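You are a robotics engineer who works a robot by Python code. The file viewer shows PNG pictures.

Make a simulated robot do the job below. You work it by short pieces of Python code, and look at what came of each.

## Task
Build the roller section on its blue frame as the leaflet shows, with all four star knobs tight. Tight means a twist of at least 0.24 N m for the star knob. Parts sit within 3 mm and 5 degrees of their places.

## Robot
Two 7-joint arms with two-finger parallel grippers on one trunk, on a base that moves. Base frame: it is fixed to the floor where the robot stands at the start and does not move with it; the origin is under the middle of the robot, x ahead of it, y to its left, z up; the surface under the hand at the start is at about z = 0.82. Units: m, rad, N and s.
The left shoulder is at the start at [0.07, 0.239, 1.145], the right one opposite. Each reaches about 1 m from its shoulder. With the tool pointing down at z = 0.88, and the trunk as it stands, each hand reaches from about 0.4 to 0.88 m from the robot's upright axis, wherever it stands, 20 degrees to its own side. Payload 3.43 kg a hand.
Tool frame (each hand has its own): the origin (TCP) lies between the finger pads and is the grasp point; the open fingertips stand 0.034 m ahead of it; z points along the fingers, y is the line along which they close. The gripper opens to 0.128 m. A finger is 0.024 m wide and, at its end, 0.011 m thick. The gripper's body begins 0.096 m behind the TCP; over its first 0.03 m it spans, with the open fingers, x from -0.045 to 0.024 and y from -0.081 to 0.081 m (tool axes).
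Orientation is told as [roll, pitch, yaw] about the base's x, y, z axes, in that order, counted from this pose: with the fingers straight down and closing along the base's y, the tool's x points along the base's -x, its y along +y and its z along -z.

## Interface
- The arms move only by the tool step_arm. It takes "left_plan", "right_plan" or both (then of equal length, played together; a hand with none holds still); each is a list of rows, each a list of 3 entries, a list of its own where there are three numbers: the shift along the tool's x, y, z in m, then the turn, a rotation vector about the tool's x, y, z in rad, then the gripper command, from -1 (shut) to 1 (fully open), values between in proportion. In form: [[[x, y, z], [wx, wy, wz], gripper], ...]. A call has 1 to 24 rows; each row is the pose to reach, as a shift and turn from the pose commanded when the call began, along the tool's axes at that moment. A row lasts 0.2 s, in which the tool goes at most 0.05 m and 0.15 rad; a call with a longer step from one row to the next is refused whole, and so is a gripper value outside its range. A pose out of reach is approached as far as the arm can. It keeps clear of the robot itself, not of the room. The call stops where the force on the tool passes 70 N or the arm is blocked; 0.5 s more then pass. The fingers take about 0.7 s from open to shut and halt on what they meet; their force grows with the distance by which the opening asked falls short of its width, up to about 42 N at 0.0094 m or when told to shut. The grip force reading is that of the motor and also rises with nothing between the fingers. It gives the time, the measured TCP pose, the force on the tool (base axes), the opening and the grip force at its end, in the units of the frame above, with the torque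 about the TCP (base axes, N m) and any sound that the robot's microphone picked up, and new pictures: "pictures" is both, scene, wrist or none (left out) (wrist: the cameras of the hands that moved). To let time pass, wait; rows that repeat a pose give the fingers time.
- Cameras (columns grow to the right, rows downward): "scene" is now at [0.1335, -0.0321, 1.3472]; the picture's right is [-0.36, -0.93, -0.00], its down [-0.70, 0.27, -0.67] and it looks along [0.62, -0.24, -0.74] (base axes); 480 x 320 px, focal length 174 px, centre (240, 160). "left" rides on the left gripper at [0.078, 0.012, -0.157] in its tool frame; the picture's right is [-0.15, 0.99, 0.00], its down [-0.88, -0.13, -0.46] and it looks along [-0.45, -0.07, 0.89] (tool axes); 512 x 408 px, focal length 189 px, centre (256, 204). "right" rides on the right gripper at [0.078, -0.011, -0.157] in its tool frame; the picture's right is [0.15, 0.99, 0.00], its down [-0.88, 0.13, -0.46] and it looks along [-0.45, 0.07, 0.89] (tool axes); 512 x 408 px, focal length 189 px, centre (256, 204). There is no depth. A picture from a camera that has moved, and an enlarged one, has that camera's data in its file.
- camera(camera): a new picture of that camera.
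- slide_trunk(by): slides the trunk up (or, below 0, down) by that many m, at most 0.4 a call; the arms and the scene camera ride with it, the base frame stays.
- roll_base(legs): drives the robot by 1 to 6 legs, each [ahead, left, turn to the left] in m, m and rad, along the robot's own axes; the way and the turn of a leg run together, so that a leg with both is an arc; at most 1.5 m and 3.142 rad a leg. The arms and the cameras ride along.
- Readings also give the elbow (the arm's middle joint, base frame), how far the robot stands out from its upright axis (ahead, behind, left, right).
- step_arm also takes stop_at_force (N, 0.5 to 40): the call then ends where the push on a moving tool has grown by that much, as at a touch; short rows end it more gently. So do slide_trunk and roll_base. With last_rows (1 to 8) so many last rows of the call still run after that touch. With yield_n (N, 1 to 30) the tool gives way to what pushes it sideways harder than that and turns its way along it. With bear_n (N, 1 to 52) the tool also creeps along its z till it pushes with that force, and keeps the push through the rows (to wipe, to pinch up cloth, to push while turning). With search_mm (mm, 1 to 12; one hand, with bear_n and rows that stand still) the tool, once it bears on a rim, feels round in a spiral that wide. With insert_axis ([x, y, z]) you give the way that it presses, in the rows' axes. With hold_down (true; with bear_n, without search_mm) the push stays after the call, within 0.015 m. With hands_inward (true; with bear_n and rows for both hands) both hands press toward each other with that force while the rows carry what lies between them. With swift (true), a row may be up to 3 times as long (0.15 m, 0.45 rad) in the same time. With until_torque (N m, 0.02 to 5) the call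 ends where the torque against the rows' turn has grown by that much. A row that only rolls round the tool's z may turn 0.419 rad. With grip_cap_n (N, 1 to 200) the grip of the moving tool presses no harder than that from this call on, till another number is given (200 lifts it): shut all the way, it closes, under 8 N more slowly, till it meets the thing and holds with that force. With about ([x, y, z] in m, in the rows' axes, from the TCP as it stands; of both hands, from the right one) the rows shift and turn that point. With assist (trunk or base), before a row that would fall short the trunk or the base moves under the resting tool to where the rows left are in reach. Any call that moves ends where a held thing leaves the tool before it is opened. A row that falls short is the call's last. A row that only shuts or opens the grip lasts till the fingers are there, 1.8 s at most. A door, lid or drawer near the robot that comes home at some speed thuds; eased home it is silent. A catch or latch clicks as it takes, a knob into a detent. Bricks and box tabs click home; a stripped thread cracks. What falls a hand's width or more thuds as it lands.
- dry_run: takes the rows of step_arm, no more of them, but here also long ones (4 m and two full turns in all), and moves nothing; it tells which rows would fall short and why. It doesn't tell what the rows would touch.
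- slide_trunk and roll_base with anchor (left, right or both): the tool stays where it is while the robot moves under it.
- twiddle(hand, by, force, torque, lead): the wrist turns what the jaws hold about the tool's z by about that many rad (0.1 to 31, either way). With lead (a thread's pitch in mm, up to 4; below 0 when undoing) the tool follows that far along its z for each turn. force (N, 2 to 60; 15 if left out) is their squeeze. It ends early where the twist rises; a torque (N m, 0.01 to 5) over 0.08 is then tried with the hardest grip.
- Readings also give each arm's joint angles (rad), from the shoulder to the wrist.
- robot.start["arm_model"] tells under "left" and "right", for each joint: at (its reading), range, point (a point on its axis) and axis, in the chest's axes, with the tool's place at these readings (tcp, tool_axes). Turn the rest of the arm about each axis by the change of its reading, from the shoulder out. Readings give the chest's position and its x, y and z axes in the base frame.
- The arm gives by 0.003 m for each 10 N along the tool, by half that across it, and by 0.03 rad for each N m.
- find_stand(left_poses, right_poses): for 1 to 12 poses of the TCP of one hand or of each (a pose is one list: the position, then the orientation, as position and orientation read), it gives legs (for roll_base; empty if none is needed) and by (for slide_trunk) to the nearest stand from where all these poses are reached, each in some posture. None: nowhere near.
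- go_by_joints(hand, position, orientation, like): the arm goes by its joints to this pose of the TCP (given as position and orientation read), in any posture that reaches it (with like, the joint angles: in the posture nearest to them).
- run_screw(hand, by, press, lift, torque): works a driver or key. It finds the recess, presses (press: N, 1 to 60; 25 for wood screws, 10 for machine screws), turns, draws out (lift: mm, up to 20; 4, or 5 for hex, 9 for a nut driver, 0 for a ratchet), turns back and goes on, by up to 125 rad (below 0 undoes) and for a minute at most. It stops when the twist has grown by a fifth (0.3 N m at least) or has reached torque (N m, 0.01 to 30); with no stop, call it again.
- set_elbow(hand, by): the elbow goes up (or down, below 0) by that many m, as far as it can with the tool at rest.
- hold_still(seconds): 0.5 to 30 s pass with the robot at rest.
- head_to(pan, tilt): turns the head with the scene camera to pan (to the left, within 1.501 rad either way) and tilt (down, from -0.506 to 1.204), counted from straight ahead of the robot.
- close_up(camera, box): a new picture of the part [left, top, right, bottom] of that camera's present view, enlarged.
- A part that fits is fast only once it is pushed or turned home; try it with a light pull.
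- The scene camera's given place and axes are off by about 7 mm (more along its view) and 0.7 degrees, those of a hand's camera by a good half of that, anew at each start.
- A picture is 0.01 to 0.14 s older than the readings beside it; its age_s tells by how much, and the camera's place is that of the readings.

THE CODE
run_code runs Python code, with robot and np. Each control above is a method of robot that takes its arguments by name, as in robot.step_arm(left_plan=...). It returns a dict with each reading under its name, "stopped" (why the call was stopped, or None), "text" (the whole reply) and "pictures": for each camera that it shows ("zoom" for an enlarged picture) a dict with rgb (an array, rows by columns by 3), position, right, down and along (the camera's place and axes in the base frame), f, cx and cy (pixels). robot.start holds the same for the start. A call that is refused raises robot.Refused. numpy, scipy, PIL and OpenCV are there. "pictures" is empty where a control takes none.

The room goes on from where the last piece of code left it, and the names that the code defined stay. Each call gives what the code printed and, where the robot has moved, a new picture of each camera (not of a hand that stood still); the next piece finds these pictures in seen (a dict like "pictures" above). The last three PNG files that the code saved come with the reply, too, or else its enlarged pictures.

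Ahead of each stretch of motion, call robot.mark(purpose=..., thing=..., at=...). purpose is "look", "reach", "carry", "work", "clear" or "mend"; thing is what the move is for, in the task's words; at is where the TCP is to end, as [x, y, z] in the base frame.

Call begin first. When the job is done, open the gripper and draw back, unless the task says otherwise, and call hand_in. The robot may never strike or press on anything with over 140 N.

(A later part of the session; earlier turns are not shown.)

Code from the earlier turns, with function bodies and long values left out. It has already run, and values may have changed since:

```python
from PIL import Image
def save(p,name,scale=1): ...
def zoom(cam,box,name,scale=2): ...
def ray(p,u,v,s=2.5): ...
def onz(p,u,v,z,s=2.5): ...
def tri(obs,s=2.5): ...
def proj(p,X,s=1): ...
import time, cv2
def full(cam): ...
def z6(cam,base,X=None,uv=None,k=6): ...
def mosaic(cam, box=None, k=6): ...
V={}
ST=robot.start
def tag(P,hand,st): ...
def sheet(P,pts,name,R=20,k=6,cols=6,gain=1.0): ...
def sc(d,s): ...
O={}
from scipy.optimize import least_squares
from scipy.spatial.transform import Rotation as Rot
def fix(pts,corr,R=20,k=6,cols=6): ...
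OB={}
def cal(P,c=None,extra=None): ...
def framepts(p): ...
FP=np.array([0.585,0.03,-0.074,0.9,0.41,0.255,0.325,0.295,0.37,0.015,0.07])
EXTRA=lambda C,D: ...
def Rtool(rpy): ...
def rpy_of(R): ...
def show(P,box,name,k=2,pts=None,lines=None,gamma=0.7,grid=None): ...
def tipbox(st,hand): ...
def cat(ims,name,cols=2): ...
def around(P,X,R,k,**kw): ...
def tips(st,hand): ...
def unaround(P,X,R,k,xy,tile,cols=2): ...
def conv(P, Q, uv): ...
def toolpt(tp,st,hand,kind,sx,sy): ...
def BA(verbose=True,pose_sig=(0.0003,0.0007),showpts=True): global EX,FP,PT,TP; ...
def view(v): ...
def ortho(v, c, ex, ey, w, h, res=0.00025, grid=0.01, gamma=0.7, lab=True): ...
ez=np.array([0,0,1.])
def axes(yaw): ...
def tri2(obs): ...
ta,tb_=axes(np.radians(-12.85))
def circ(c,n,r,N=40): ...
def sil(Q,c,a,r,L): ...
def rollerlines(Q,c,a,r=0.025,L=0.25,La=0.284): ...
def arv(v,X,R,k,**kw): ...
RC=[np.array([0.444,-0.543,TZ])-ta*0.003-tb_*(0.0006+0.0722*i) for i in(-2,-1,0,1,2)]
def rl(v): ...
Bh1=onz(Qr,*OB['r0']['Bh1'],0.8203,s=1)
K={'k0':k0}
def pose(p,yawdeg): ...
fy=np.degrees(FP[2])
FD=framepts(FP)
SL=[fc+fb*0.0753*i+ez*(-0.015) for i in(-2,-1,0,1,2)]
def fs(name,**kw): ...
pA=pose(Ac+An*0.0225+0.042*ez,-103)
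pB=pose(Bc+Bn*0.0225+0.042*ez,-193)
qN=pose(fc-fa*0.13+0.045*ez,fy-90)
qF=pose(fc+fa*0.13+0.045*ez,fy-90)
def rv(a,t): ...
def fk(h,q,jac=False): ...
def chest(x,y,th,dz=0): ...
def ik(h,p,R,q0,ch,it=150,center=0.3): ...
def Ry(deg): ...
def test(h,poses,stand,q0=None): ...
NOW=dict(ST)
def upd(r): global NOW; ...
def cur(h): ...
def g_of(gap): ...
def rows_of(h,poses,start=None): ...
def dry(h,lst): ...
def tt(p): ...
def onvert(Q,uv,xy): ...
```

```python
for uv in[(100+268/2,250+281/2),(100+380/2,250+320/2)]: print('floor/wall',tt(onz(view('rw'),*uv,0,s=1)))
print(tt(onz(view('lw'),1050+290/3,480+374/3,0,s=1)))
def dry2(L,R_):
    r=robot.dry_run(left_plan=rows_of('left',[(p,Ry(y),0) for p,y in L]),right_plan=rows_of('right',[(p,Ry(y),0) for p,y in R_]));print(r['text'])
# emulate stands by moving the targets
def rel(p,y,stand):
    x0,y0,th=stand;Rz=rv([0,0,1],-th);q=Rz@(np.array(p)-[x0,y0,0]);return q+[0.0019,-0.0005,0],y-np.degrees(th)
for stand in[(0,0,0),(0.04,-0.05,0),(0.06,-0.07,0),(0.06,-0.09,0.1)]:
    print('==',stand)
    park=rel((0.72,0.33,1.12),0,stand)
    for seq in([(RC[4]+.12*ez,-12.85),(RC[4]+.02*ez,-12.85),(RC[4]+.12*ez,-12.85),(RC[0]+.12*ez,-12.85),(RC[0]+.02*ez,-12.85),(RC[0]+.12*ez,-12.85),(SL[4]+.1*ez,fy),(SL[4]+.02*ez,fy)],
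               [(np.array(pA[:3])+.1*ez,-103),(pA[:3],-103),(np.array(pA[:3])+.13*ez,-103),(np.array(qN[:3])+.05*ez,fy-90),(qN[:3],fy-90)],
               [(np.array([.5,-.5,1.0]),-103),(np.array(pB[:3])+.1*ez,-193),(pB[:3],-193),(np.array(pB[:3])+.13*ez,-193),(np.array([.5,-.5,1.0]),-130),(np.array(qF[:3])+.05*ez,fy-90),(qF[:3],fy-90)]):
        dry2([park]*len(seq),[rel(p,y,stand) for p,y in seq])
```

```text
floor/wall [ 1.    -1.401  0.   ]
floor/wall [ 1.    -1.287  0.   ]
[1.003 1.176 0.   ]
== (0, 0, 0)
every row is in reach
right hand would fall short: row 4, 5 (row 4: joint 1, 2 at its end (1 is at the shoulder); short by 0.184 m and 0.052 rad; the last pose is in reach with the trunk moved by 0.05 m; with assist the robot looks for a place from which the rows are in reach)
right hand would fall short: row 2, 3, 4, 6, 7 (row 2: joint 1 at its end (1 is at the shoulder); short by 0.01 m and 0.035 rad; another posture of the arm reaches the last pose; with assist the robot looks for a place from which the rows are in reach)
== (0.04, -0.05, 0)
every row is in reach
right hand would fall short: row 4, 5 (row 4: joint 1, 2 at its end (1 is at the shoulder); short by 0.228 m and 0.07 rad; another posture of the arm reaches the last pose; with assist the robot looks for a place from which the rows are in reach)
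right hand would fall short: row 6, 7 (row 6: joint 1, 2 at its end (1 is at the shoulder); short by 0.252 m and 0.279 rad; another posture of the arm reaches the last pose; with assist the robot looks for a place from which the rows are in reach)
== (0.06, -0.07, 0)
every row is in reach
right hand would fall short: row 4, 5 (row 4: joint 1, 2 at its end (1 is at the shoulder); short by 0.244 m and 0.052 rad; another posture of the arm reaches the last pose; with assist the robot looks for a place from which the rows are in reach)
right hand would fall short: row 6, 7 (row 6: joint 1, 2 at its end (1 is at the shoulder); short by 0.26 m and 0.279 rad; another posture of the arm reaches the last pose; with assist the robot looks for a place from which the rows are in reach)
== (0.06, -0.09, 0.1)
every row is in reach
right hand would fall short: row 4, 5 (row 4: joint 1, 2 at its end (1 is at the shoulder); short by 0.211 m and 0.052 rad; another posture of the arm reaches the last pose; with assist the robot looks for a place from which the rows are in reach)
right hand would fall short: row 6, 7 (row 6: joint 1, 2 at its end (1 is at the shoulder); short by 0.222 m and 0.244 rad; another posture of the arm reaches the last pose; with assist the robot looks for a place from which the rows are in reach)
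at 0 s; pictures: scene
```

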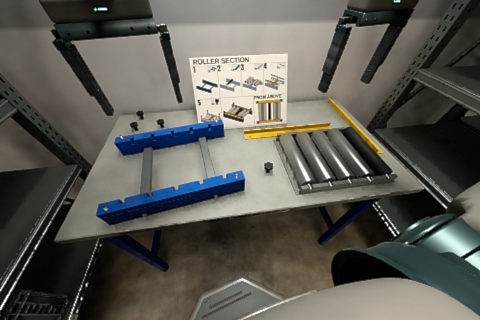

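```python
from scipy.spatial.transform import Slerp
GAP={'left':0.128,'right':0.128}
def dense(h,wps,start=None):
    # wps: dicts p, R (or yaw), gap, r (corner radius), v (speed limit on the way to it)
    p0,Rm=cur(h) if start is None else start
    P=[p0];Rs=[Rm];G=[GAP[h]];rad=[0];vs=[0]
    for w in wps:
        P.append(np.array(w.get('p',P[-1]),float));Rs.append(w['R'] if 'R' in w else Ry(w['yaw']) if 'yaw' in w else Rs[-1]);G.append(w.get('gap',G[-1]));rad.append(w.get('r',0.04));vs.append(w.get('v',0.235))
    n=len(P);rad[-1]=0
    # unwrapped rotation vectors in the base frame
    W=[np.zeros(3)]
    for i in range(1,n): W.append(W[-1]+Rot.from_matrix(Rs[i]@Rs[i-1].T).as_rotvec())
    for i in range(1,n):
        w=Rot.from_matrix(Rs[i]@Rm.T).as_rotvec();a=np.linalg.norm(w)
        if a>1e-6:
            w2=w*(a-2*np.pi)/a
            if np.linalg.norm(w2-W[i])<np.linalg.norm(w-W[i]): w=w2
        W[i]=w
    Z=[np.concatenate([P[i],W[i],[G[i]],[vs[i]]]) for i in range(n)]
    L=[max(np.linalg.norm(P[i+1]-P[i]),1e-6) for i in range(n-1)];pts=[];a=Z[0].copy()
    for i in range(n-1):
        f=min(rad[i+1]/L[i],0.5 if i>0 else 0.8);b=Z[i+1]+(Z[i]-Z[i+1])*f;a[7]=b[7]=vs[i+1]
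        pts+=[a+(b-a)*t for t in np.linspace(0,1,80,endpoint=False)]
        if i<n-2:
            f2=min(rad[i+1]/L[i+1],0.5 if i+1<n-2 else 0.8);c=Z[i+1]+(Z[i+2]-Z[i+1])*f2;c[7]=vs[i+2]
            pts+=[(1-t)**2*b+2*t*(1-t)*Z[i+1]+t*t*c for t in np.linspace(0,1,40,endpoint=False)];a=c
    pts.append(Z[-1]);return np.array(pts),Rm
def timed(h,wps,acc=0.45,start=None):
    D,Rm=dense(h,wps,start)
    ds=np.maximum(np.maximum(np.linalg.norm(np.diff(D[:,:3],axis=0),axis=1),np.linalg.norm(np.diff(D[:,3:6],axis=0),axis=1)/3),1e-9)
    v=D[:,7].copy();v[0]=v[-1]=0.03
    for i in range(1,len(v)): v[i]=min(v[i],np.sqrt(v[i-1]**2+2*acc*ds[i-1]))
    for i in range(len(v)-2,-1,-1): v[i]=min(v[i],np.sqrt(v[i+1]**2+2*acc*ds[i]))
    t=np.concatenate([[0],np.cumsum(ds/((v[1:]+v[:-1])/2))]);return D,Rm,t
def sample(D,Rm,t,N):
    ts=np.arange(1,N+1)/N*t[-1];Z=np.stack([np.interp(ts,t,D[:,j]) for j in range(7)],1)
    return [(z[:3],Rot.from_rotvec(z[3:6]).as_matrix()@Rm,g_of(z[6])) for z in Z]
def plans(**kw):
    T={h:timed(h,w) for h,w in kw.items()};N=max(1,int(np.ceil(max(x[2][-1] for x in T.values())/0.2)))
    return {h:sample(*T[h],N) for h in T}
LOG=[]
def brief(r,hands=('left','right')):
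    for h in hands:
        if h+'_position' in r: print(h,'p',np.array(r[h+'_position']),'rpy°',np.degrees(r[h+'_orientation']).round(2),'F',r[h+'_force'],'T',r[h+'_ft_torque'],'gap',r[h+'_finger_gap'],'grip',r[h+'_gripper_force'],'\n   q',r[h+'_joint angles'],'elbow',r[h+'_elbow'])
    print('t',r.get('time'),'stopped:',r['stopped'],'base',r.get('robot x, y, heading'),'chest',r.get('chest position'))
    known=('time','left_','right_','trunk travel','robot x','stands out','chest','head pan')
    for ln in r['text'].split('\n'):
        if ln and not ln.startswith(known): print('  >',ln)
def go(left=None,right=None,check=True,only_check=False,hold=0,**opt):
    kw={h:w for h,w in(('left',left),('right',right)) if w};PL=plans(**kw)
    for h in PL: PL[h]+= [PL[h][-1]]*hold
    N=len(next(iter(PL.values())));assert N<=24,N
    rows={h+'_plan':rows_of(h,PL[h]) for h in PL}
    if check or only_check:
        d=robot.dry_run(**rows)['text']
        if only_check or 'every row is in reach' not in d:
            print('DRY',N,d)
            if only_check: return None
            raise RuntimeError('not moved')
    r=upd(robot.step_arm(**rows,**opt));LOG.append(r)
    for h in PL:
        GAP[h]=(PL[h][-1][2]+1)*0.064;p,R=cur(h)
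        print(N,'rows;',h,'miss mm',((p-PL[h][-1][0])*1000).round(1),'mrad',(Rot.from_matrix(R@PL[h][-1][1].T).as_rotvec()*1000).round(1))
    brief(r,list(PL));return r
def grip(h,gap,n=1,**opt):
    r=upd(robot.step_arm(**{h+'_plan':[[[0,0,0],[0,0,0],g_of(gap)]]*n},**opt));GAP[h]=gap;LOG.append(r);brief(r,[h]);return r
PARK=np.array([0.73,0.31,1.15])
mvL=[dict(p=PARK,yaw=0)]
mvR=[dict(p=RC[4]+0.14*ez,yaw=-12.9,gap=0.058,r=0.05),dict(p=RC[4]+0.085*ez)]
go(left=mvL,right=mvR,only_check=True)
test('left',[('park',PARK,0)],(0,0,0,0))
```

```text
DRY 10 every row is in reach
park   [ 2.03  0.51 -1.84  0.98 -1.22  1.77 -2.7 ] err 0.000 margin 0.24 j6 elbow [0.42 0.42 1.31]
at 0 s; pictures: scene
```

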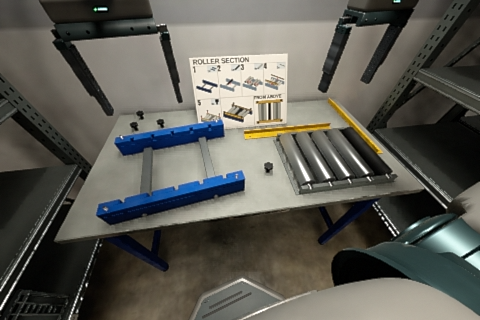

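```python
robot.mark(purpose='reach',thing='black roller',at=(RC[4]+0.02*ez).tolist())
r=go(left=mvL,right=mvR)
```

```text
10 rows; left miss mm [-1.3  0.6  0.9] mrad [-0. -1. -2.]
10 rows; right miss mm [-0.1  4.   2.1] mrad [ 2.  -0.4  5.1]
left p [0.7287 0.3106 1.1509] rpy° [ 0.   -0.06 -0.11] F [0.7, 0.5, 0.4] T [-0.01, 0.01, -0.01] gap 0.1283 grip 0.1 
   q [1.958, 0.546, -1.637, 1.014, -1.36, 1.854, -2.656] elbow [0.4264, 0.4352, 1.2894]
right p [ 0.4087 -0.6797  0.9366] rpy° [  0.11   0.   -12.61] F [0.3, 0.4, 0.4] T [-0.04, -0.02, 0.0] gap 0.0584 grip 0.0 
   q [0.389, 1.773, -0.524, 1.719, -1.403, 1.415, -2.876] elbow [0.0685, -0.6622, 1.2194]
t 3.6 stopped: None base [0.0019, -0.0005, -0.001] chest [0.004, -0.0019, 1.1446]
  > left joints allow a turn about the tool's z of: [0.349, -5.76]
  > right joints allow a turn about the tool's z of: [6.283, 0.0]
at 4 s; pictures: scene, right, left
```

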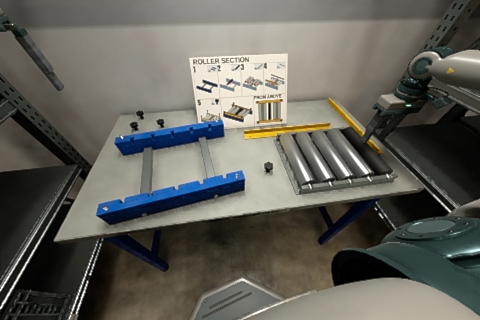

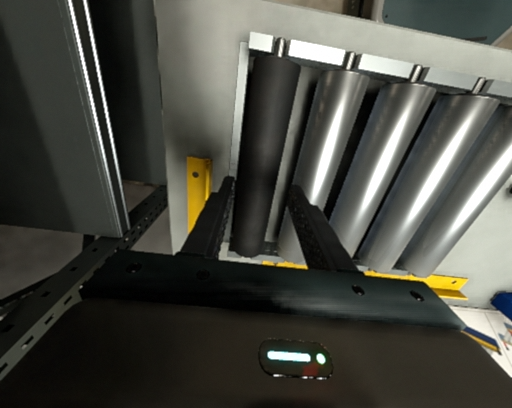

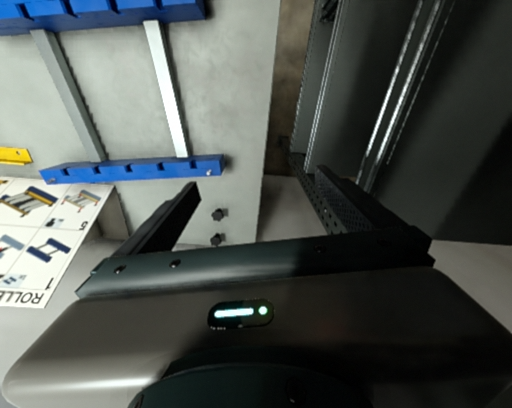

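```python
print(r['text'])
c=robot.camera(camera='right');print(c['text'],{k:v for k,v in c.items() if k not in('pictures','text')})
print(r['pictures'].keys(), seen['right']['position'], c['pictures']['right']['position'])
V['r1']=tag(mosaic('right',[170,20,490,310]),'right',NOW)
V['l1']=tag(mosaic('left',[0,0,260,260]),'left',NOW)
def rl(v): return [l for i,c in enumerate(RC) for l in rollerlines(view(v),c,ta,r=0.025,L=0.242,La=0.283)]
show(V['r1'],[0,0,1920,1740],'a.png',k=0.75,lines=rl('r1'))
show(V['l1'],[0,0,1560,1560],'b.png',k=0.8,pts=list(FD.values())+list(K.values()))
```

```text
time: 3.6
left_position: [0.7287, 0.3106, 1.1509]
left_orientation: [0.0, -0.001, -0.002]
left_force: [0.7, 0.5, 0.4]
left_ft_torque: [-0.01, 0.01, -0.01]
left_finger_gap: 0.1283
left_gripper_force: 0.1
left_joint angles: [1.958, 0.546, -1.637, 1.014, -1.36, 1.854, -2.656]
left_elbow: [0.4264, 0.4352, 1.2894]
right_position: [0.4087, -0.6797, 0.9366]
right_orientation: [0.002, 0.0, -0.22]
right_force: [0.3, 0.4, 0.4]
right_ft_torque: [-0.04, -0.02, 0.0]
right_finger_gap: 0.0584
right_gripper_force: 0.0
right_joint angles: [0.389, 1.773, -0.524, 1.719, -1.403, 1.415, -2.876]
right_elbow: [0.0685, -0.6622, 1.2194]
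left joints allow a turn about the tool's z of: [0.349, -5.76]
right joints allow a turn about the tool's z of: [6.283, 0.0]
trunk travel left (down, up): [-0.625, 0.315]
robot x, y, heading: [0.0019, -0.0005, -0.001]
stands out: [0.781, 0.299, 0.506, 0.751]
chest position: [0.004, -0.0019, 1.1446]
chest axes: [[1.0, 0.0, -0.0034], [0.0, 1.0, 0.0013], [0.0034, -0.0013, 1.0]]
head pan, tilt: [-0.365, 0.836]
taken {'stopped': None, 'taken': ''}
dict_keys([]) [ 0.3325 -0.6733  1.0936] [ 0.3325 -0.6733  1.0936]
at 4 s; pictures: a.png, b.png
```

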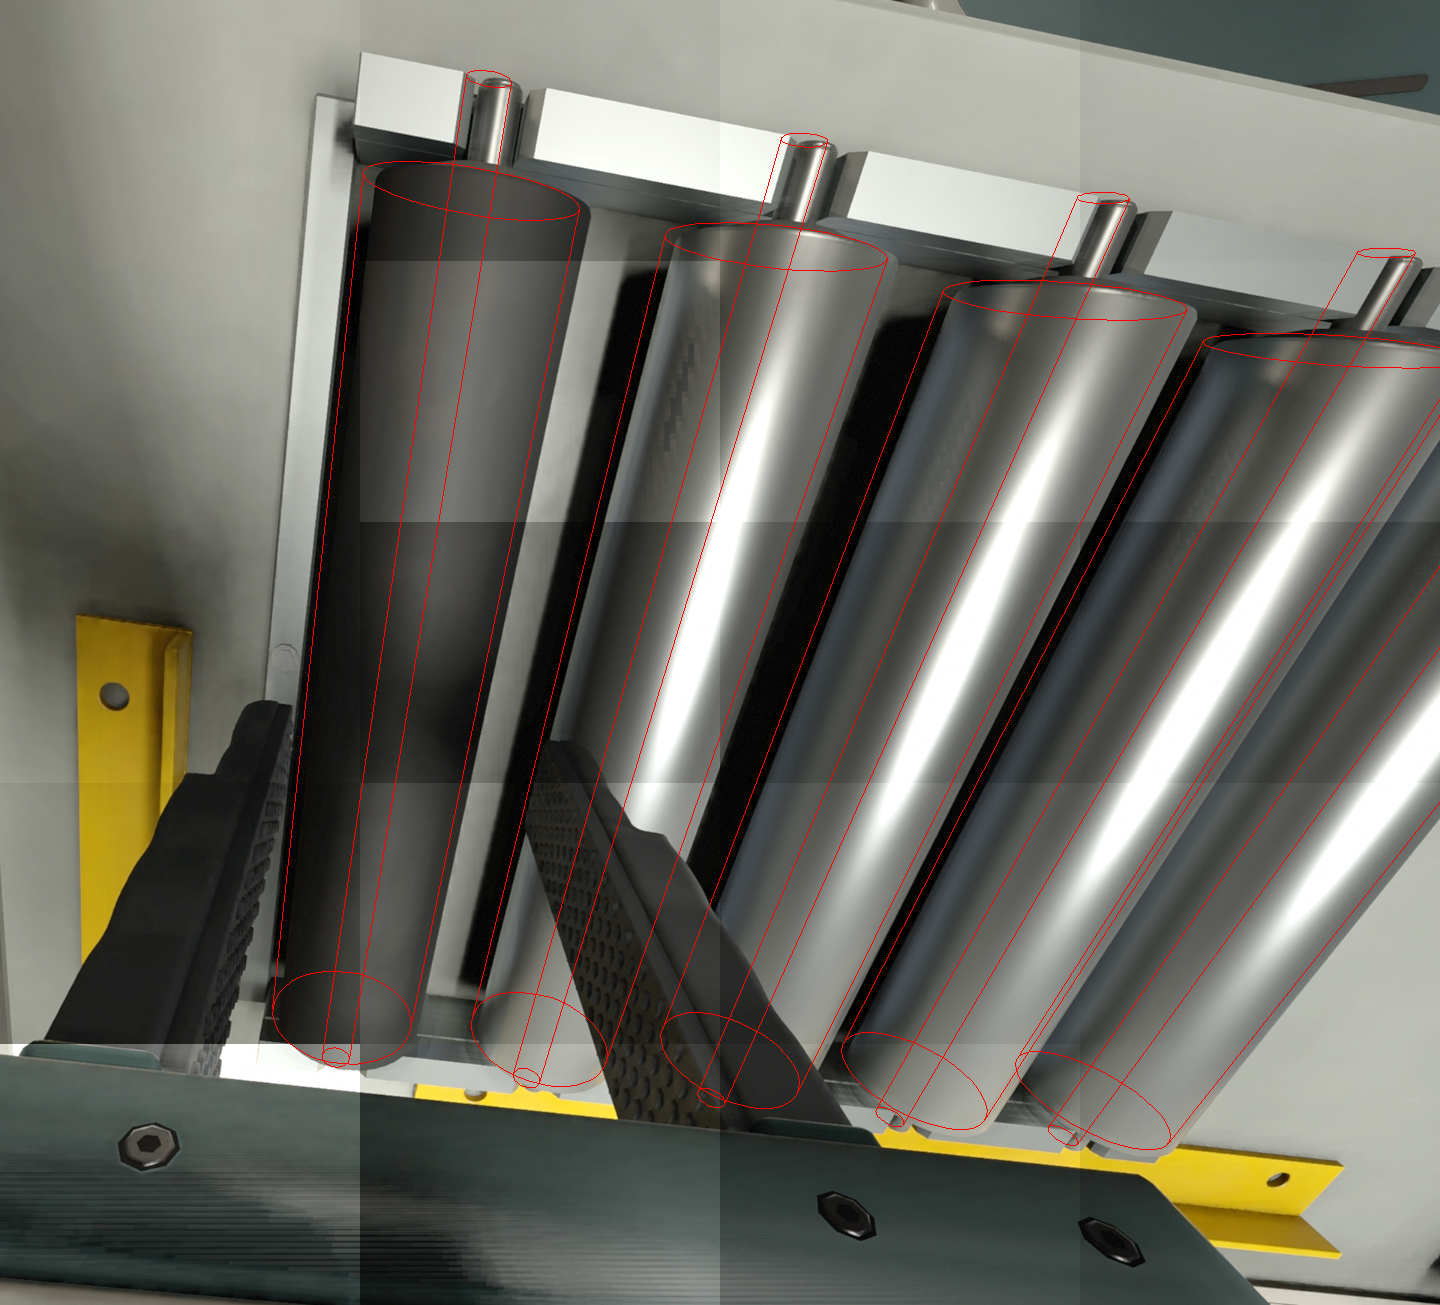

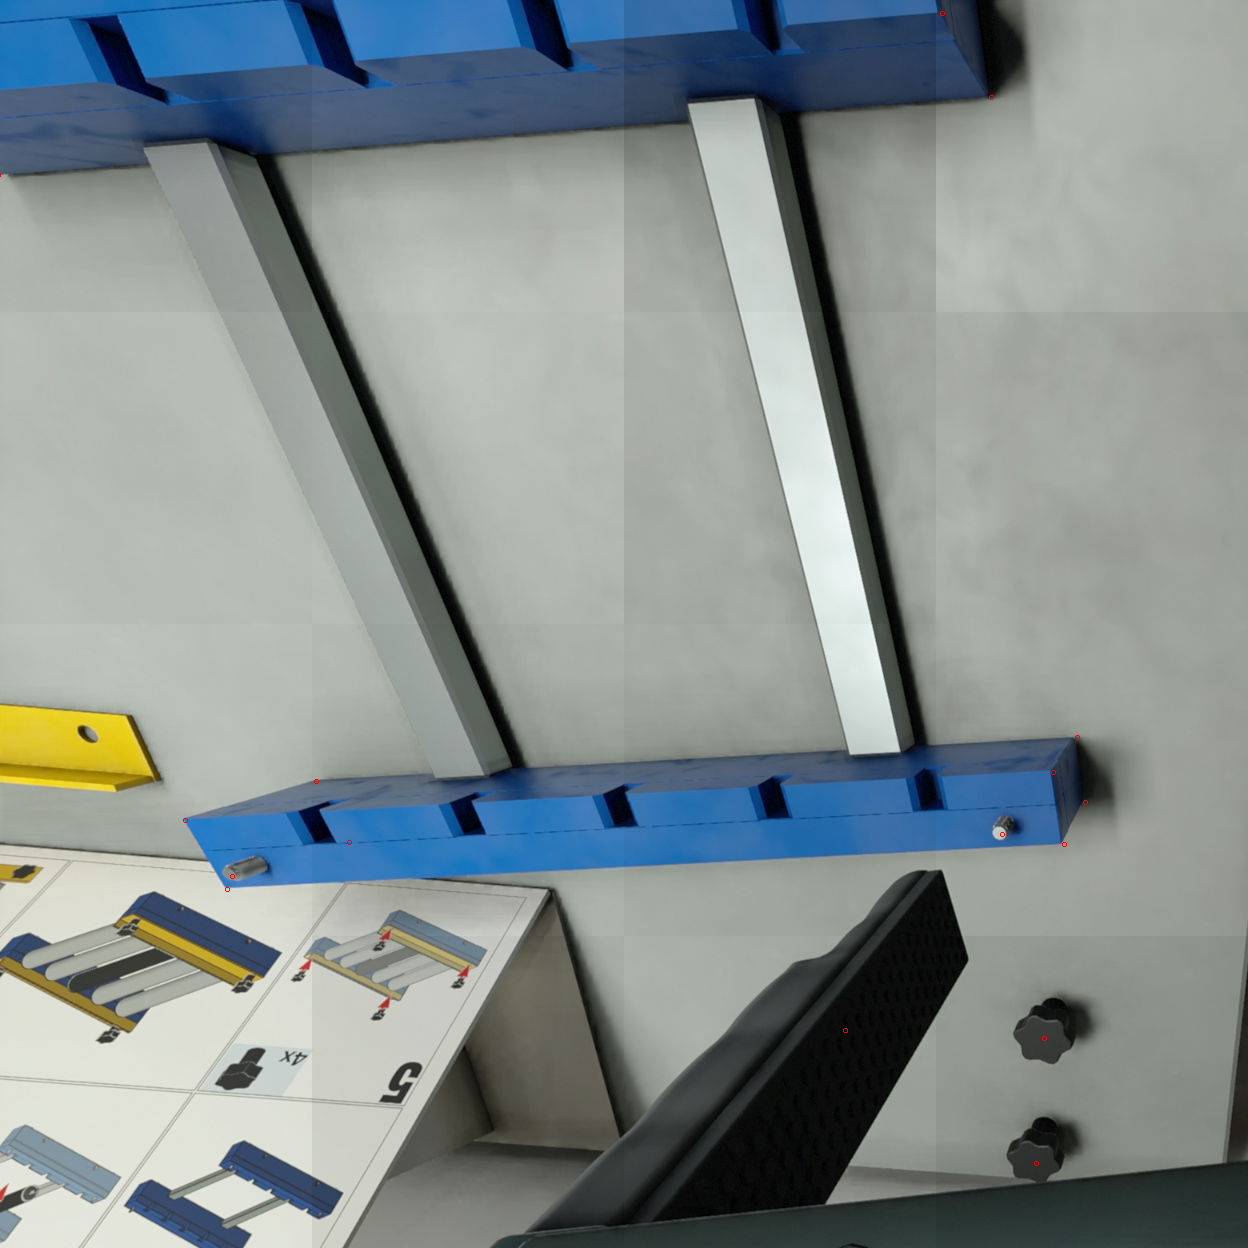

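```python
def pred(v,names): 
    Q=view(v);return {n:proj(Q,PT[n]) for n in names}
PT['Bh1']=Bh1
O['r1']=pred('r1',['Bh1','Bc1','Ah1','Ac1','Ac2']);O['r1'].update(sc(dict(T1=(361,52),T2=(547,89),T3=(869,152),T4=(534,164),T5=(1169,211)),0.75))
O['l1']=pred('l1',['FRi','FRo','FLi','FLo','NLi','sFR','sFL','Ah1','Ac1','NLi_b','FRi_b','FLi_b'])
sheet(V['r1'],O['r1'],'a.png');sheet(V['l1'],O['l1'],'b.png')
X={n:onz(view('r1'),*O['r1'][n],0.856,s=1) for n in('T1','T2','T3','T4','T5')}
O['tmp']={**{n+'r':proj(view('r0'),X[n]) for n in X}};O['tmp2']={n+'s':proj(view('s0'),X[n]) for n in X}
sheet(V['r0'],O['tmp'],'c1.png');sheet(V['s0'],O['tmp2'],'c2.png');cat([Image.open('c1.png'),Image.open('c2.png')],'c.png',1)
```

```text
at 4 s; pictures: c1.png, c2.png, c.png
```

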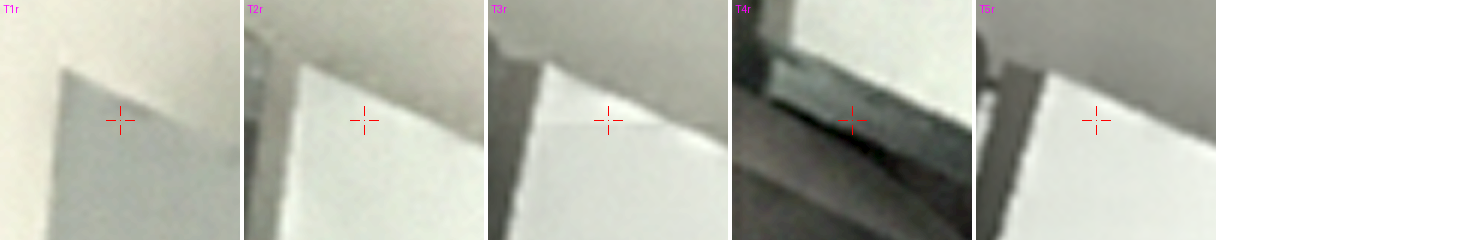

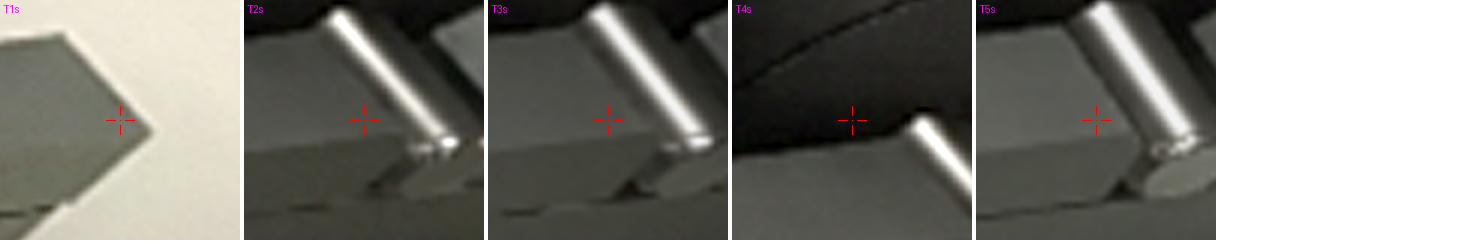

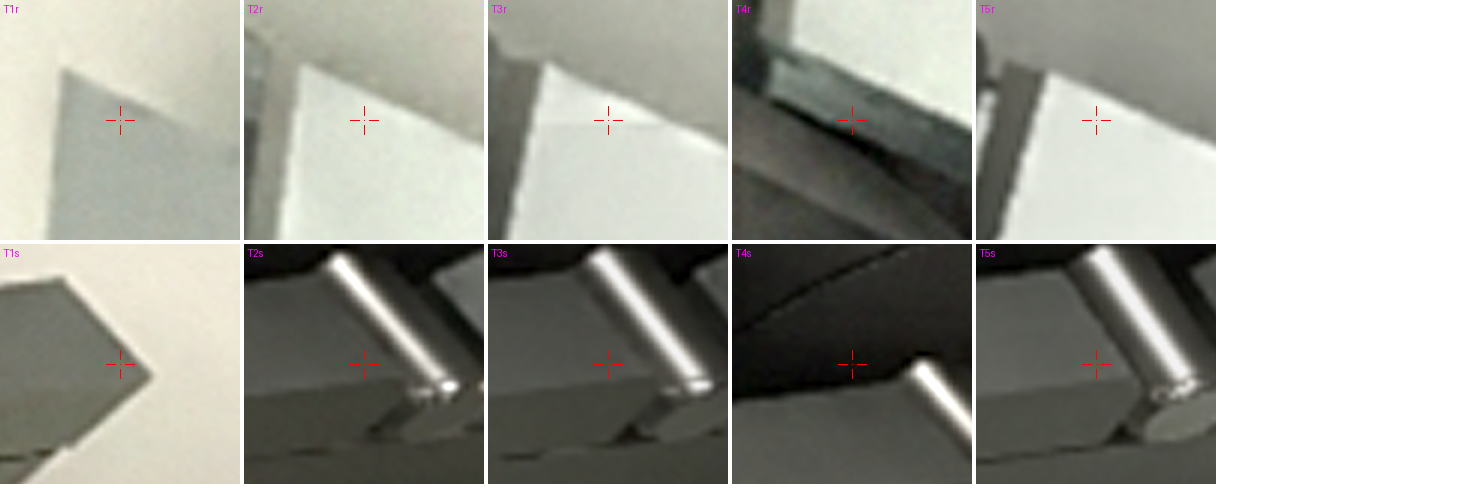

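View /workdir/runs/start0/a.png

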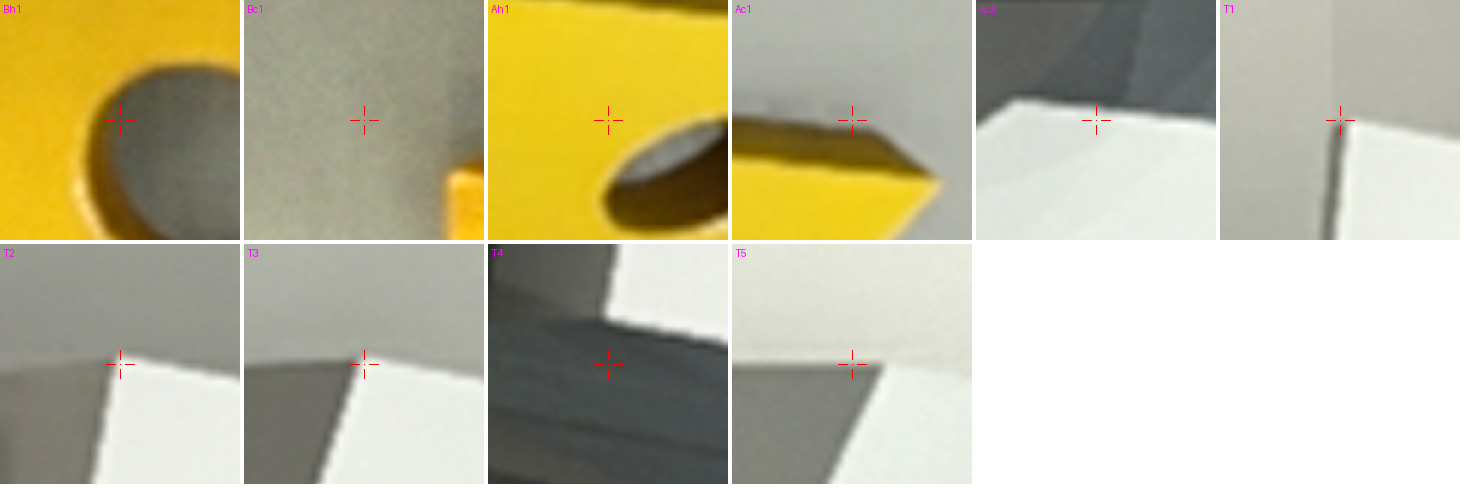

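View /workdir/runs/start0/b.png

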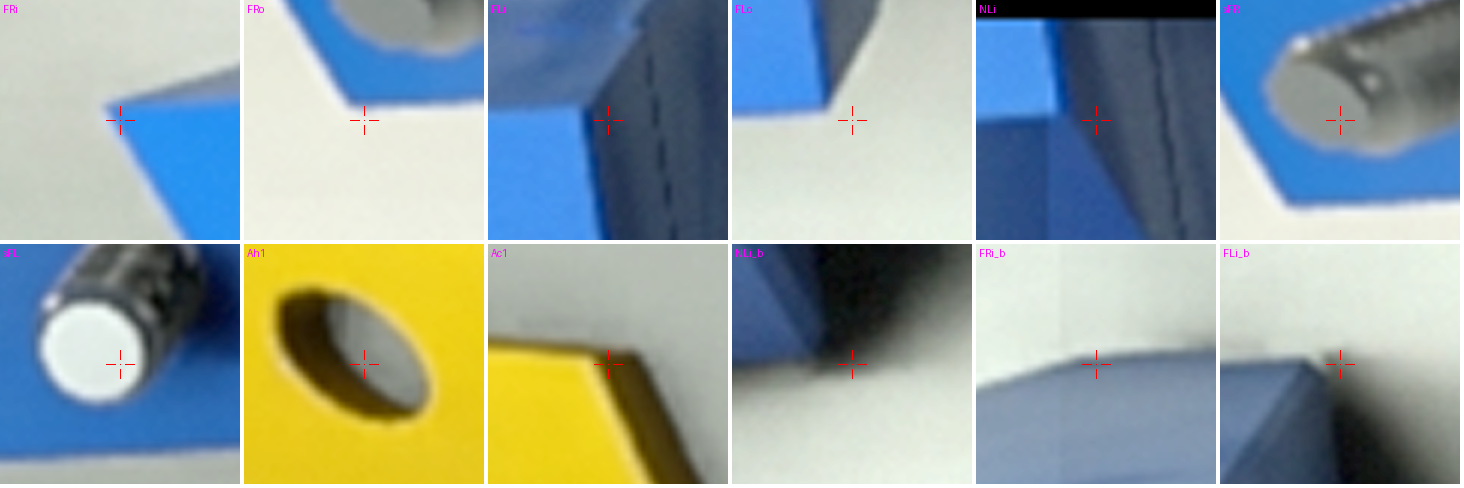

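```python
def hole(P,uv,R=40):
    u,v=np.round(uv).astype(int);c=P['rgb'][v-R:v+R,u-R:u+R].astype(float)
    y=(c[...,0]+c[...,1])/2-c[...,2];y=cv2.GaussianBlur(y,(0,0),0.7);m=(y<0.68*np.percentile(y,60)).astype(np.uint8)
    n,lab,stt,cen=cv2.connectedComponentsWithStats(m);best=None
    for i in range(1,n):
        x0,y0,w,h,a=stt[i]
        if a>20 and x0>0 and y0>0 and x0+w<2*R and y0+h<2*R:
            if best is None or np.hypot(*(cen[i]-R))<np.hypot(*(cen[best]-R)): best=i
    return cen[best]+0.5+[u-R,v-R]
OB['r1']=fix(O['r1'],dict(Bc1=(447,168),Ac1=(942,180),T1=(1349,121),T2=(117,355),T3=(360,357),T4=(607,318),T5=(885,365)))
OB['r1']['Bh1']=hole(V['r1'],(114/.75,696/.75));OB['r1']['Ah1']=hole(V['r1'],(1278/.75,1179/.75))
OB['l1']=fix(O['l1'],dict(FRi=(106,107),FRo=(348,106),FLi=(584,108),FLo=(827,110),NLi=(1060,114),sFR=(1318,104),sFL=(92,353),Ah1=(353,355),Ac1=(592,356),FLi_b=(1308,359)))
print(OB['l1']['Ah1'],hole(V['l1'],OB['l1']['Ah1']),OB['r0']['Bh1'],hole(V['r0'],OB['r0']['Bh1']))
for k_,v_ in fix(O['tmp'],dict(T1r=(62,66),T2r=(302,63),T3r=(546,61),T4r=(792,46),T5r=(1049,71))).items(): OB['r0'][k_[:2]]=v_
for k_,v_ in fix(O['tmp2'],dict(T1s=(153,131),T2s=(398,134),T3s=(652,132),T5s=(1133,132))).items(): OB['s0'][k_[:2]]=v_
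for ps in[(0.0003,0.0007),(0.001,0.002)]:
    print(ps);BA(pose_sig=ps,showpts=ps[0]>0.0005)
```

```text
[109.9466 917.8145] [109.7784 917.8318] [181.3452 642.6786] [181.4274 642.7517]
(0.0003, 0.0007)
scene [ 3.   1.2  7.1 -5.1 13.2  4.9] sd [0.5 0.6 0.7 1.  0.9 0.9]
left [  0.2   4.8  -4.5  -4.4  -1.7 -11. ] sd [0.1 0.4 0.7 0.9 0.6 0.7]
right [-7.6 -5.1  1.6 -5.   0.   4.9] sd [0.1 0.4 0.7 1.  0.8 0.7]
FP [ 0.6048  0.0242 -0.0814  0.894   0.4195  0.2565  0.3275  0.3043  0.3702  0.0152  0.0702] 
sd [0.0004 0.0002 0.0006 0.0008 0.0003 0.0002 0.0003 0.0003 0.0003 0.0002 0.0003] 
TP [ 0.0117  0.001   0.034   0.0233  0.0294  0.0535 -0.1053]
s0 rms 0.59 {'NLo_b': [-1.9, -0.0], 'FLi_b': [-2.7, 0.9]} EX [ 0.  -0.  -0.  -0.   0.  -0.1]
l0 rms 0.44 {} EX [-0.  -0.1 -0.2 -0.3 -0.4 -0.3]
r0 rms 0.37 {'NRo': [1.8, 0.4]} EX [ 0.2  1.5  0.   0.3 -0.5  0.4]
r1 rms 0.16 {} EX [-1.3 -0.6 -0.2 -0.8  1.1  0.2]
l1 rms 0.43 {'FLi_b': [1.6, -0.4]} EX [-0.1  0.2  0.3 -0.3  0.3  0.1]
tool rms 0.78 {} EX 
(0.001, 0.002)
scene [ 2.8  1.1  6.7 -5.3 12.9  4.8] sd [1.1 1.1 1.2 2.1 2.1 2.1]
left [  0.1   4.8  -4.6  -4.5  -0.7 -11.1] sd [0.1 0.4 0.7 1.4 1.  0.9]
right [-7.5 -5.2  1.6 -5.1 -0.2  5.8] sd [0.2 0.4 0.7 1.4 1.  0.9]
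FP [ 0.6048  0.0244 -0.0815  0.8937  0.4197  0.2567  0.3278  0.3046  0.3704  0.0152  0.0703] 
sd [0.0007 0.0003 0.0009 0.0009 0.0006 0.0004 0.0005 0.0005 0.0005 0.0002 0.0003] 
TP [ 0.0117  0.001   0.034   0.0233  0.0293  0.0535 -0.1053]
s0 rms 0.56 {'NLo_b': [-1.7, 0.1], 'FLi_b': [-2.7, 0.8]} EX [ 0.1 -0.1 -0.1 -0.1  0.3 -0.5]
l0 rms 0.42 {} EX [-0.5  0.  -0.4 -1.  -1.2 -0.8]
r0 rms 0.33 {'NRo': [1.7, 0.4]} EX [ 0.   1.6  0.2 -0.6 -0.4  1.1]
r1 rms 0.13 {} EX [-1.7 -1.3 -0.4 -0.9  1.3  1. ]
l1 rms 0.4 {} EX [-0.1  0.5  0.5 -0.8  0.4 -0.4]
tool rms 0.61 {} EX 
Ah1 [ 0.6758 -0.3028  0.8227]
Ac1 [ 0.6698 -0.2759  0.8225]
At1 [ 0.7027 -0.2833  0.8427]
At2 [ 0.6092 -0.6936  0.8419]
Bc1 [ 0.3822 -0.7823  0.8216]
Bt2 [ 0.7986 -0.8435  0.8428]
tb [ 0.4814 -0.3654  0.8235]
lfBR [ 0.6994 -0.5077  0.8243]
lf1 [ 0.7137 -0.4831  0.8389]
lf2 [ 0.7393 -0.372   0.839 ]
lf3 [ 0.7591 -0.4934  0.9205]
T1 [ 0.2641 -0.681   0.8564]
T2 [ 0.2728 -0.6423  0.8561]
T3 [ 0.289  -0.5721  0.8565]
T5 [ 0.3053 -0.5018  0.8567]
Ah2 [ 0.5928 -0.6638  0.8222]
Ac2 [ 0.576  -0.6852  0.8223]
Bh1 [ 0.4091 -0.7761  0.8223]
T4 [ 0.2847 -0.645   0.8562]
at 4 s; pictures: none, as the robot has not moved
```

```python
def local(v):
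    return cal(V[v])
def edgefit(Q,linefun,x0,sig,rng=12,it=3,step=6,minmag=4,verbose=True):
    # linefun(x) -> list of 3D polylines; pull them onto the strongest nearby edges
    img=cv2.GaussianBlur(255*(Q['rgb']/255.)**0.6,(0,0),0.9).astype(np.float32);x=np.array(x0,float);x00=x.copy()
    def pts(x): return [proj(Q,np.array(l)) for l in linefun(x)]
    for k in range(it):
        U=pts(x);idx=[];N=[];Tg=[]
        rr=max(3,rng/(1.7**k));s=np.arange(-rr,rr+.01,.25)
        for li,u in enumerate(U):
            t=np.gradient(u,axis=0);t/=np.linalg.norm(t,axis=1)[:,None]+1e-9;n=np.stack([-t[:,1],t[:,0]],1)
            q=u[:,None]+s[None,:,None]*n[:,None]-0.5
            pr=cv2.remap(img,q[...,0].astype(np.float32),q[...,1].astype(np.float32),cv2.INTER_CUBIC,borderMode=cv2.BORDER_REPLICATE)
            g=np.linalg.norm(pr[:,4:]-pr[:,:-4],axis=2);j=g.argmax(1)
            for i in range(len(u)):
                if 0<u[i,0]<img.shape[1] and 0<u[i,1]<img.shape[0] and g[i,j[i]]>minmag and 0<j[i]<g.shape[1]-1:
                    idx.append((li,i));N.append(n[i]);Tg.append(u[i]+n[i]*s[j[i]+2])
        N=np.array(N);Tg=np.array(Tg)
        def res(x):
            U=pts(x);u=np.array([U[a][b] for a,b in idx]);return np.concatenate([((u-Tg)*N).sum(1),(x-x00)/sig])
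        sol=least_squares(res,x,loss='cauchy',f_scale=1.0,x_scale=sig);x=sol.x
    e=np.abs(sol.fun[:len(idx)])
    if verbose: print('edgefit n',len(idx),'inliers',int((e<1.5).sum()),'median px',round(float(np.median(e)),2),'x',x)
    return x
def seg(a,b,n=30): return np.linspace(a,b,n)
def rollmodel(Q,x,ends=True):
    c=x[:3];a=axes(x[3])[0]*np.cos(x[4])+ez*np.sin(x[4])
    L=[seg(*l) for l in sil(Q,c,a,0.025,0.23)]
    if ends:
        for s in(1,-1):
            C=circ(c+a*s*0.121,a,0.0248,60);k=(C[:,2]>c[2]+0.008);i=np.where(k)[0];i=i[np.argsort(C[i]@np.cross(ez,a))];L.append(C[i])
    return L
def showQ(Q,box,name,**kw):
    Q=dict(Q);Q['cam']='none';return show(Q,box,name,**kw)
Q=local('r1')
def traymodel(x): 
    a,b=axes(x[3]);return [l for i in range(3) for l in rollmodel(Q,np.r_[x[:3]+b*0.072*i,x[3],0])]
x=edgefit(Q,traymodel,np.r_[RC[4]+[0.0015,0.0025,0.001],np.radians(-12.9)],np.array([.003,.003,.003,.01]))
BLK=x[:3].copy();TY=x[3];print(BLK,np.degrees(TY),'true-frame fit:')
Q=view('r1');x2=edgefit(Q,traymodel,x,np.array([.003,.003,.003,.01]))
Q=view('r0');x3=edgefit(Q,traymodel,x2,np.array([.003,.003,.001,.01]),rng=6)
Q=local('r1');a,b=axes(TY)
showQ(Q,[300,0,1700,1560],'a.png',k=0.85,lines=[l for i in range(3) for l in rollerlines(Q,BLK+b*0.072*i,a,L=0.242,La=0.283)])
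```

```text
edgefit n 265 inliers 229 median px 0.36 x [ 0.4098 -0.6815  0.8514 -0.2258]
[ 0.4098 -0.6815  0.8514] -12.939118546354118 true-frame fit:
edgefit n 268 inliers 230 median px 0.35 x [ 0.4077 -0.6829  0.8506 -0.2252]
edgefit n 248 inliers 228 median px 0.45 x [ 0.4075 -0.6823  0.8494 -0.2265]
at 4 s; pictures: a.png
```

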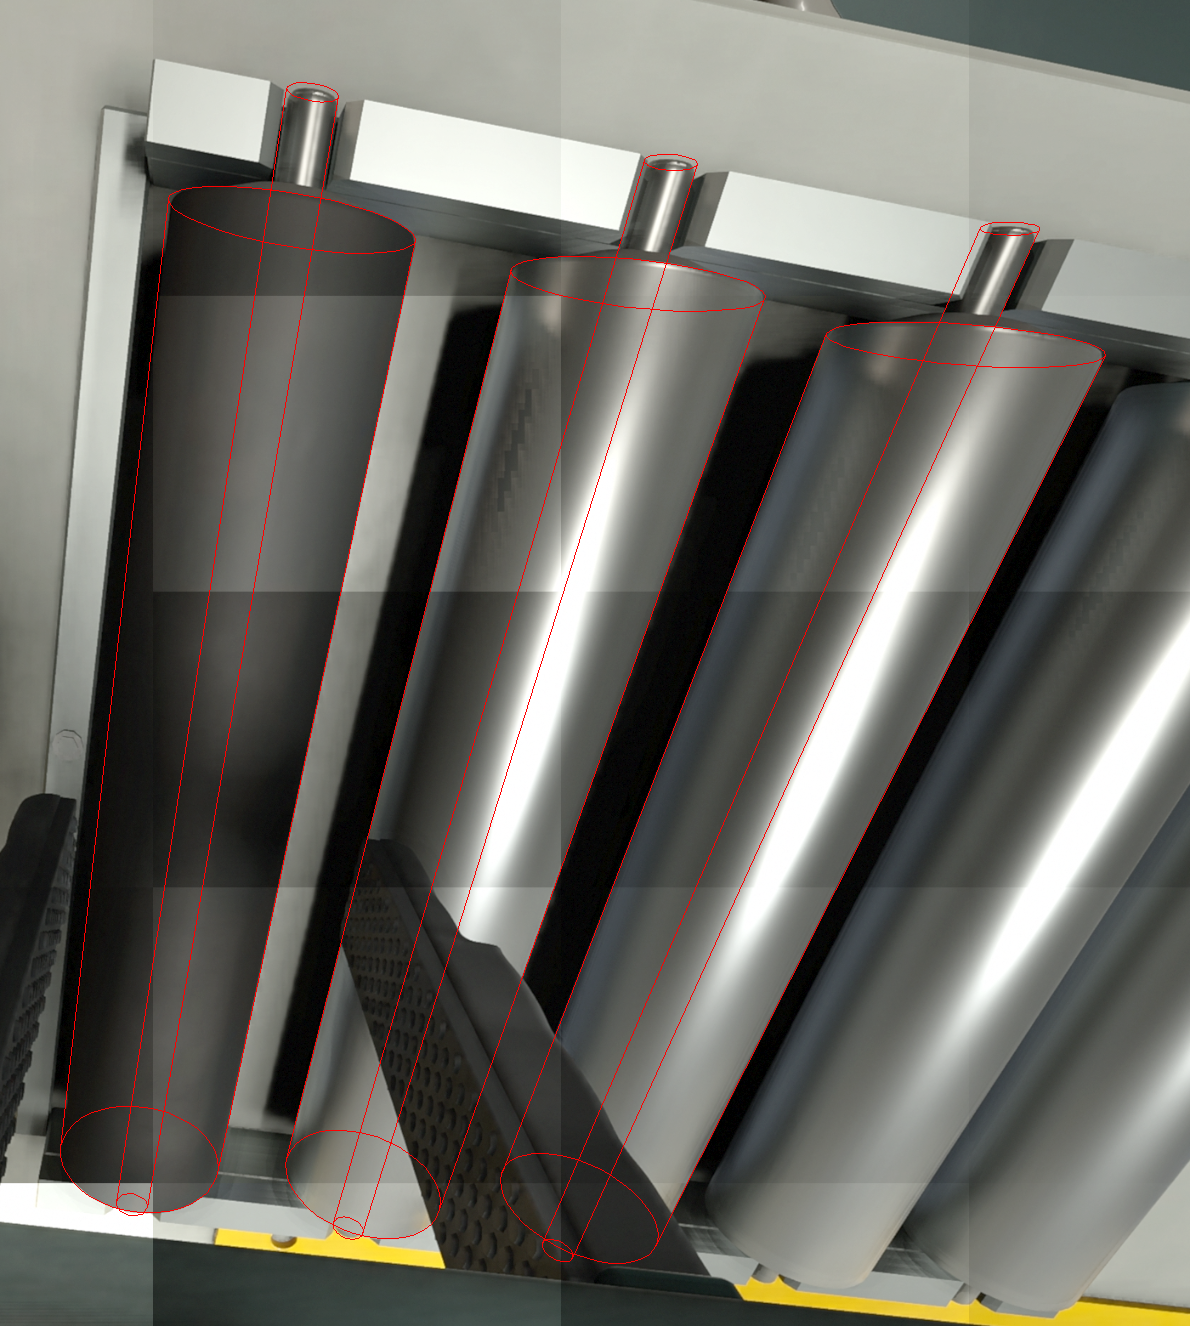

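```python
TYd=np.degrees(TY)
r=go(right=[dict(p=BLK+0.055*ez,yaw=TYd,r=0.01,v=0.15),dict(p=BLK+0.02*ez,v=0.12)])
```

```text
4 rows; right miss mm [-0.6 -2.4  1. ] mrad [-7.1  4.7 -3.2]
right p [ 0.4092 -0.6839  0.8724] rpy° [ -0.46   0.17 -13.12] F [-0.5, 0.7, -0.3] T [-0.02, -0.02, -0.01] gap 0.0584 grip 0.2 
   q [0.344, 1.723, -0.604, 1.71, -1.468, 1.299, -2.855] elbow [0.0797, -0.6673, 1.1994]
t 5.0 stopped: None base [0.0019, -0.0005, -0.001] chest [0.004, -0.0019, 1.1446]
  > right joints allow a turn about the tool's z of: [5.934, 0.0]
at 5 s; pictures: scene, right
```

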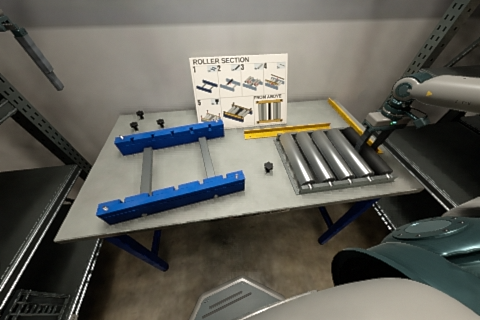

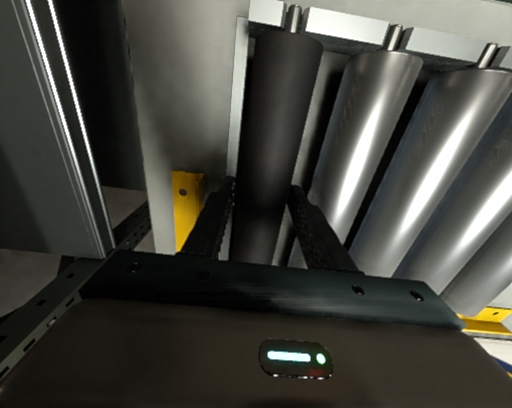

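```python
V['r2']=tag(mosaic('right',[170,0,500,290],k=3),'right',NOW)
Q=local('r2');x=edgefit(Q,traymodel,np.r_[BLK,TY],np.array([.003,.003,.003,.01]),rng=10)
p,R=cur('right');print('roller in tool',R.T@(x[:3]-p),np.degrees(x[3]))
a,b=axes(x[3])
showQ(Q,[0,0,990,870],'a.png',k=1.3,lines=[l for i in range(3) for l in rollerlines(Q,x[:3]+b*0.072*i,a,L=0.242,La=0.283)])
for rr in LOG:
    c=np.array(rr['chest position']);Rc=np.array(rr['chest axes']).T
    pf,Rf,_=fk('right',np.array(rr['right_joint angles']));print('fk-read',(c+Rc@pf-rr['right_position'])*1000,Rot.from_matrix(Rc@Rf@Rtool(rr['right_orientation']).T).as_rotvec()*1000)
```

```text
edgefit n 190 inliers 176 median px 0.3 x [ 0.4077 -0.6826  0.8506 -0.2278]
roller in tool [0.0017 0.0011 0.0218] -13.049238836376711
fk-read [-3.4262  0.221   2.4983] [-2.2274 -3.5508  0.4069]
fk-read [-2.9166  1.2878  2.8271] [-0.8277 -5.3598 -1.3944]
at 5 s; pictures: a.png
```

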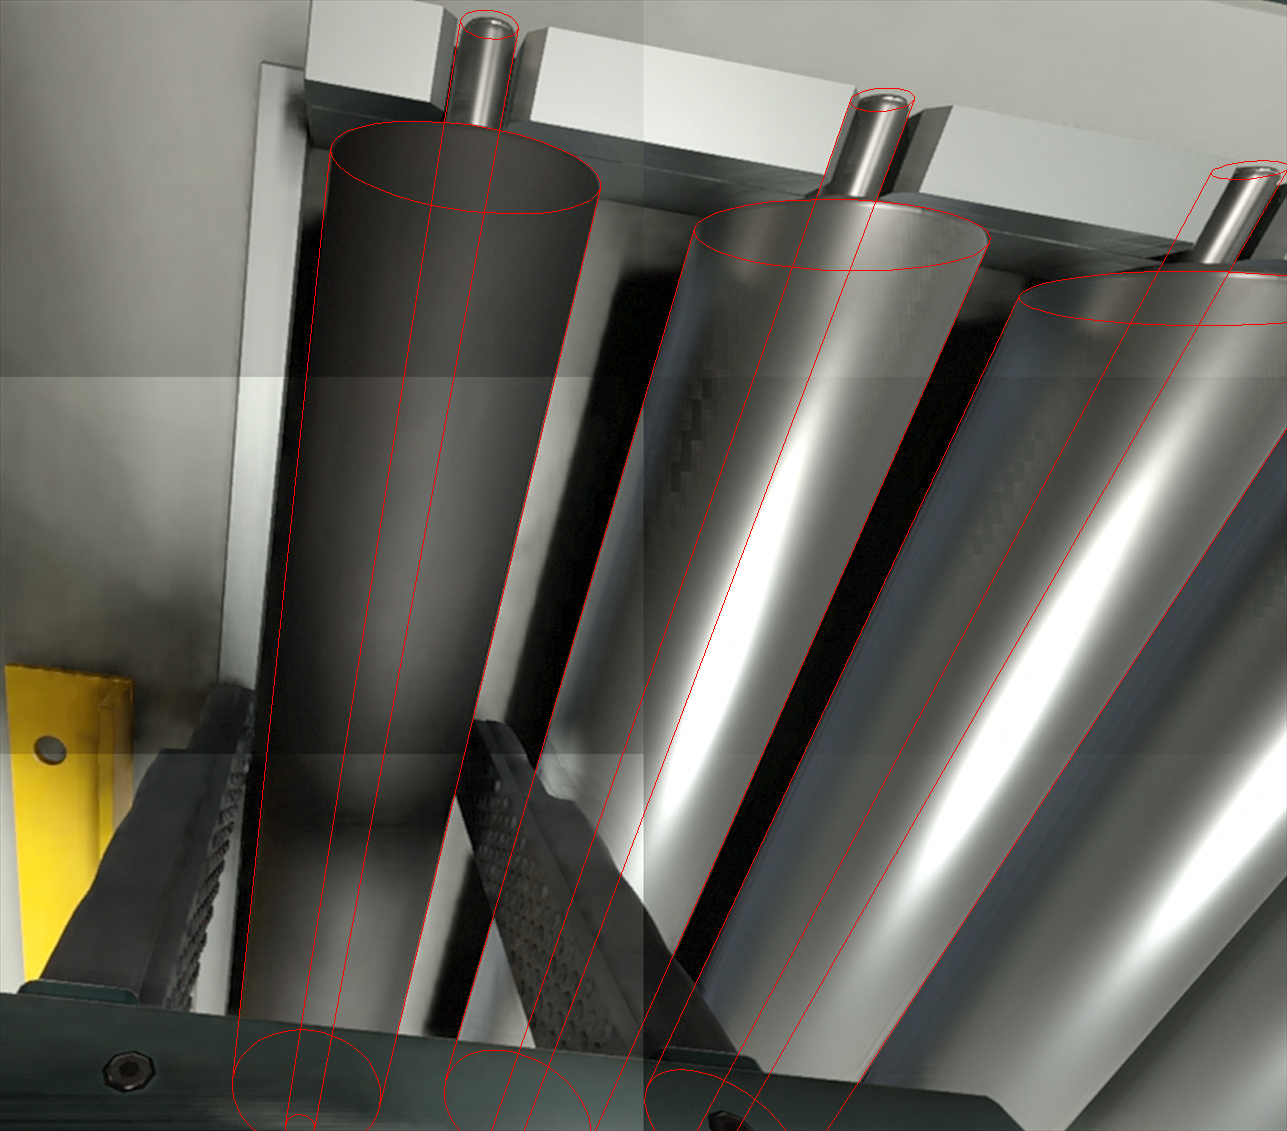

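```python
r=grip('right',0.0)
fa,fb=axes(FP[2]);fc=np.array([FP[0],FP[1],FP[3]]);fy=np.degrees(FP[2]);FD=framepts(FP)
SL=[fc+fb*0.075*i+ez*(-0.015) for i in(-2,-1,0,1,2)]
RC=[np.array([0.4077,-0.6827,0.8506])+axes(np.radians(-12.97))[1]*0.072*(4-i) for i in range(5)];TYd=-12.97
def carry_roller(slot,off=np.array([0,0,0.0215])):
    p,R=cur('right');top=0.985
    return [dict(p=p+0.025*ez,r=0.0,v=0.12),dict(p=[p[0],p[1],top],r=0.06),dict(p=[SL[slot][0],SL[slot][1],top],yaw=fy,r=0.035),dict(p=SL[slot]+off+0.032*ez,v=0.15)]
go(right=carry_roller(2),only_check=True)
```

```text
right p [ 0.409  -0.6838  0.872 ] rpy° [ -0.23   0.06 -13.06] F [-2.3, 0.9, 0.2] T [-0.02, -0.14, 0.1] gap 0.0496 grip 42.0 
   q [0.346, 1.724, -0.607, 1.71, -1.464, 1.295, -2.861] elbow [0.0771, -0.6648, 1.2004]
t 5.9 stopped: None base [0.0019, -0.0005, -0.001] chest [0.004, -0.0021, 1.1445]
  > right joints allow a turn about the tool's z of: [5.934, 0.0]
DRY 21 every row is in reach
at 6 s; pictures: scene, right
```

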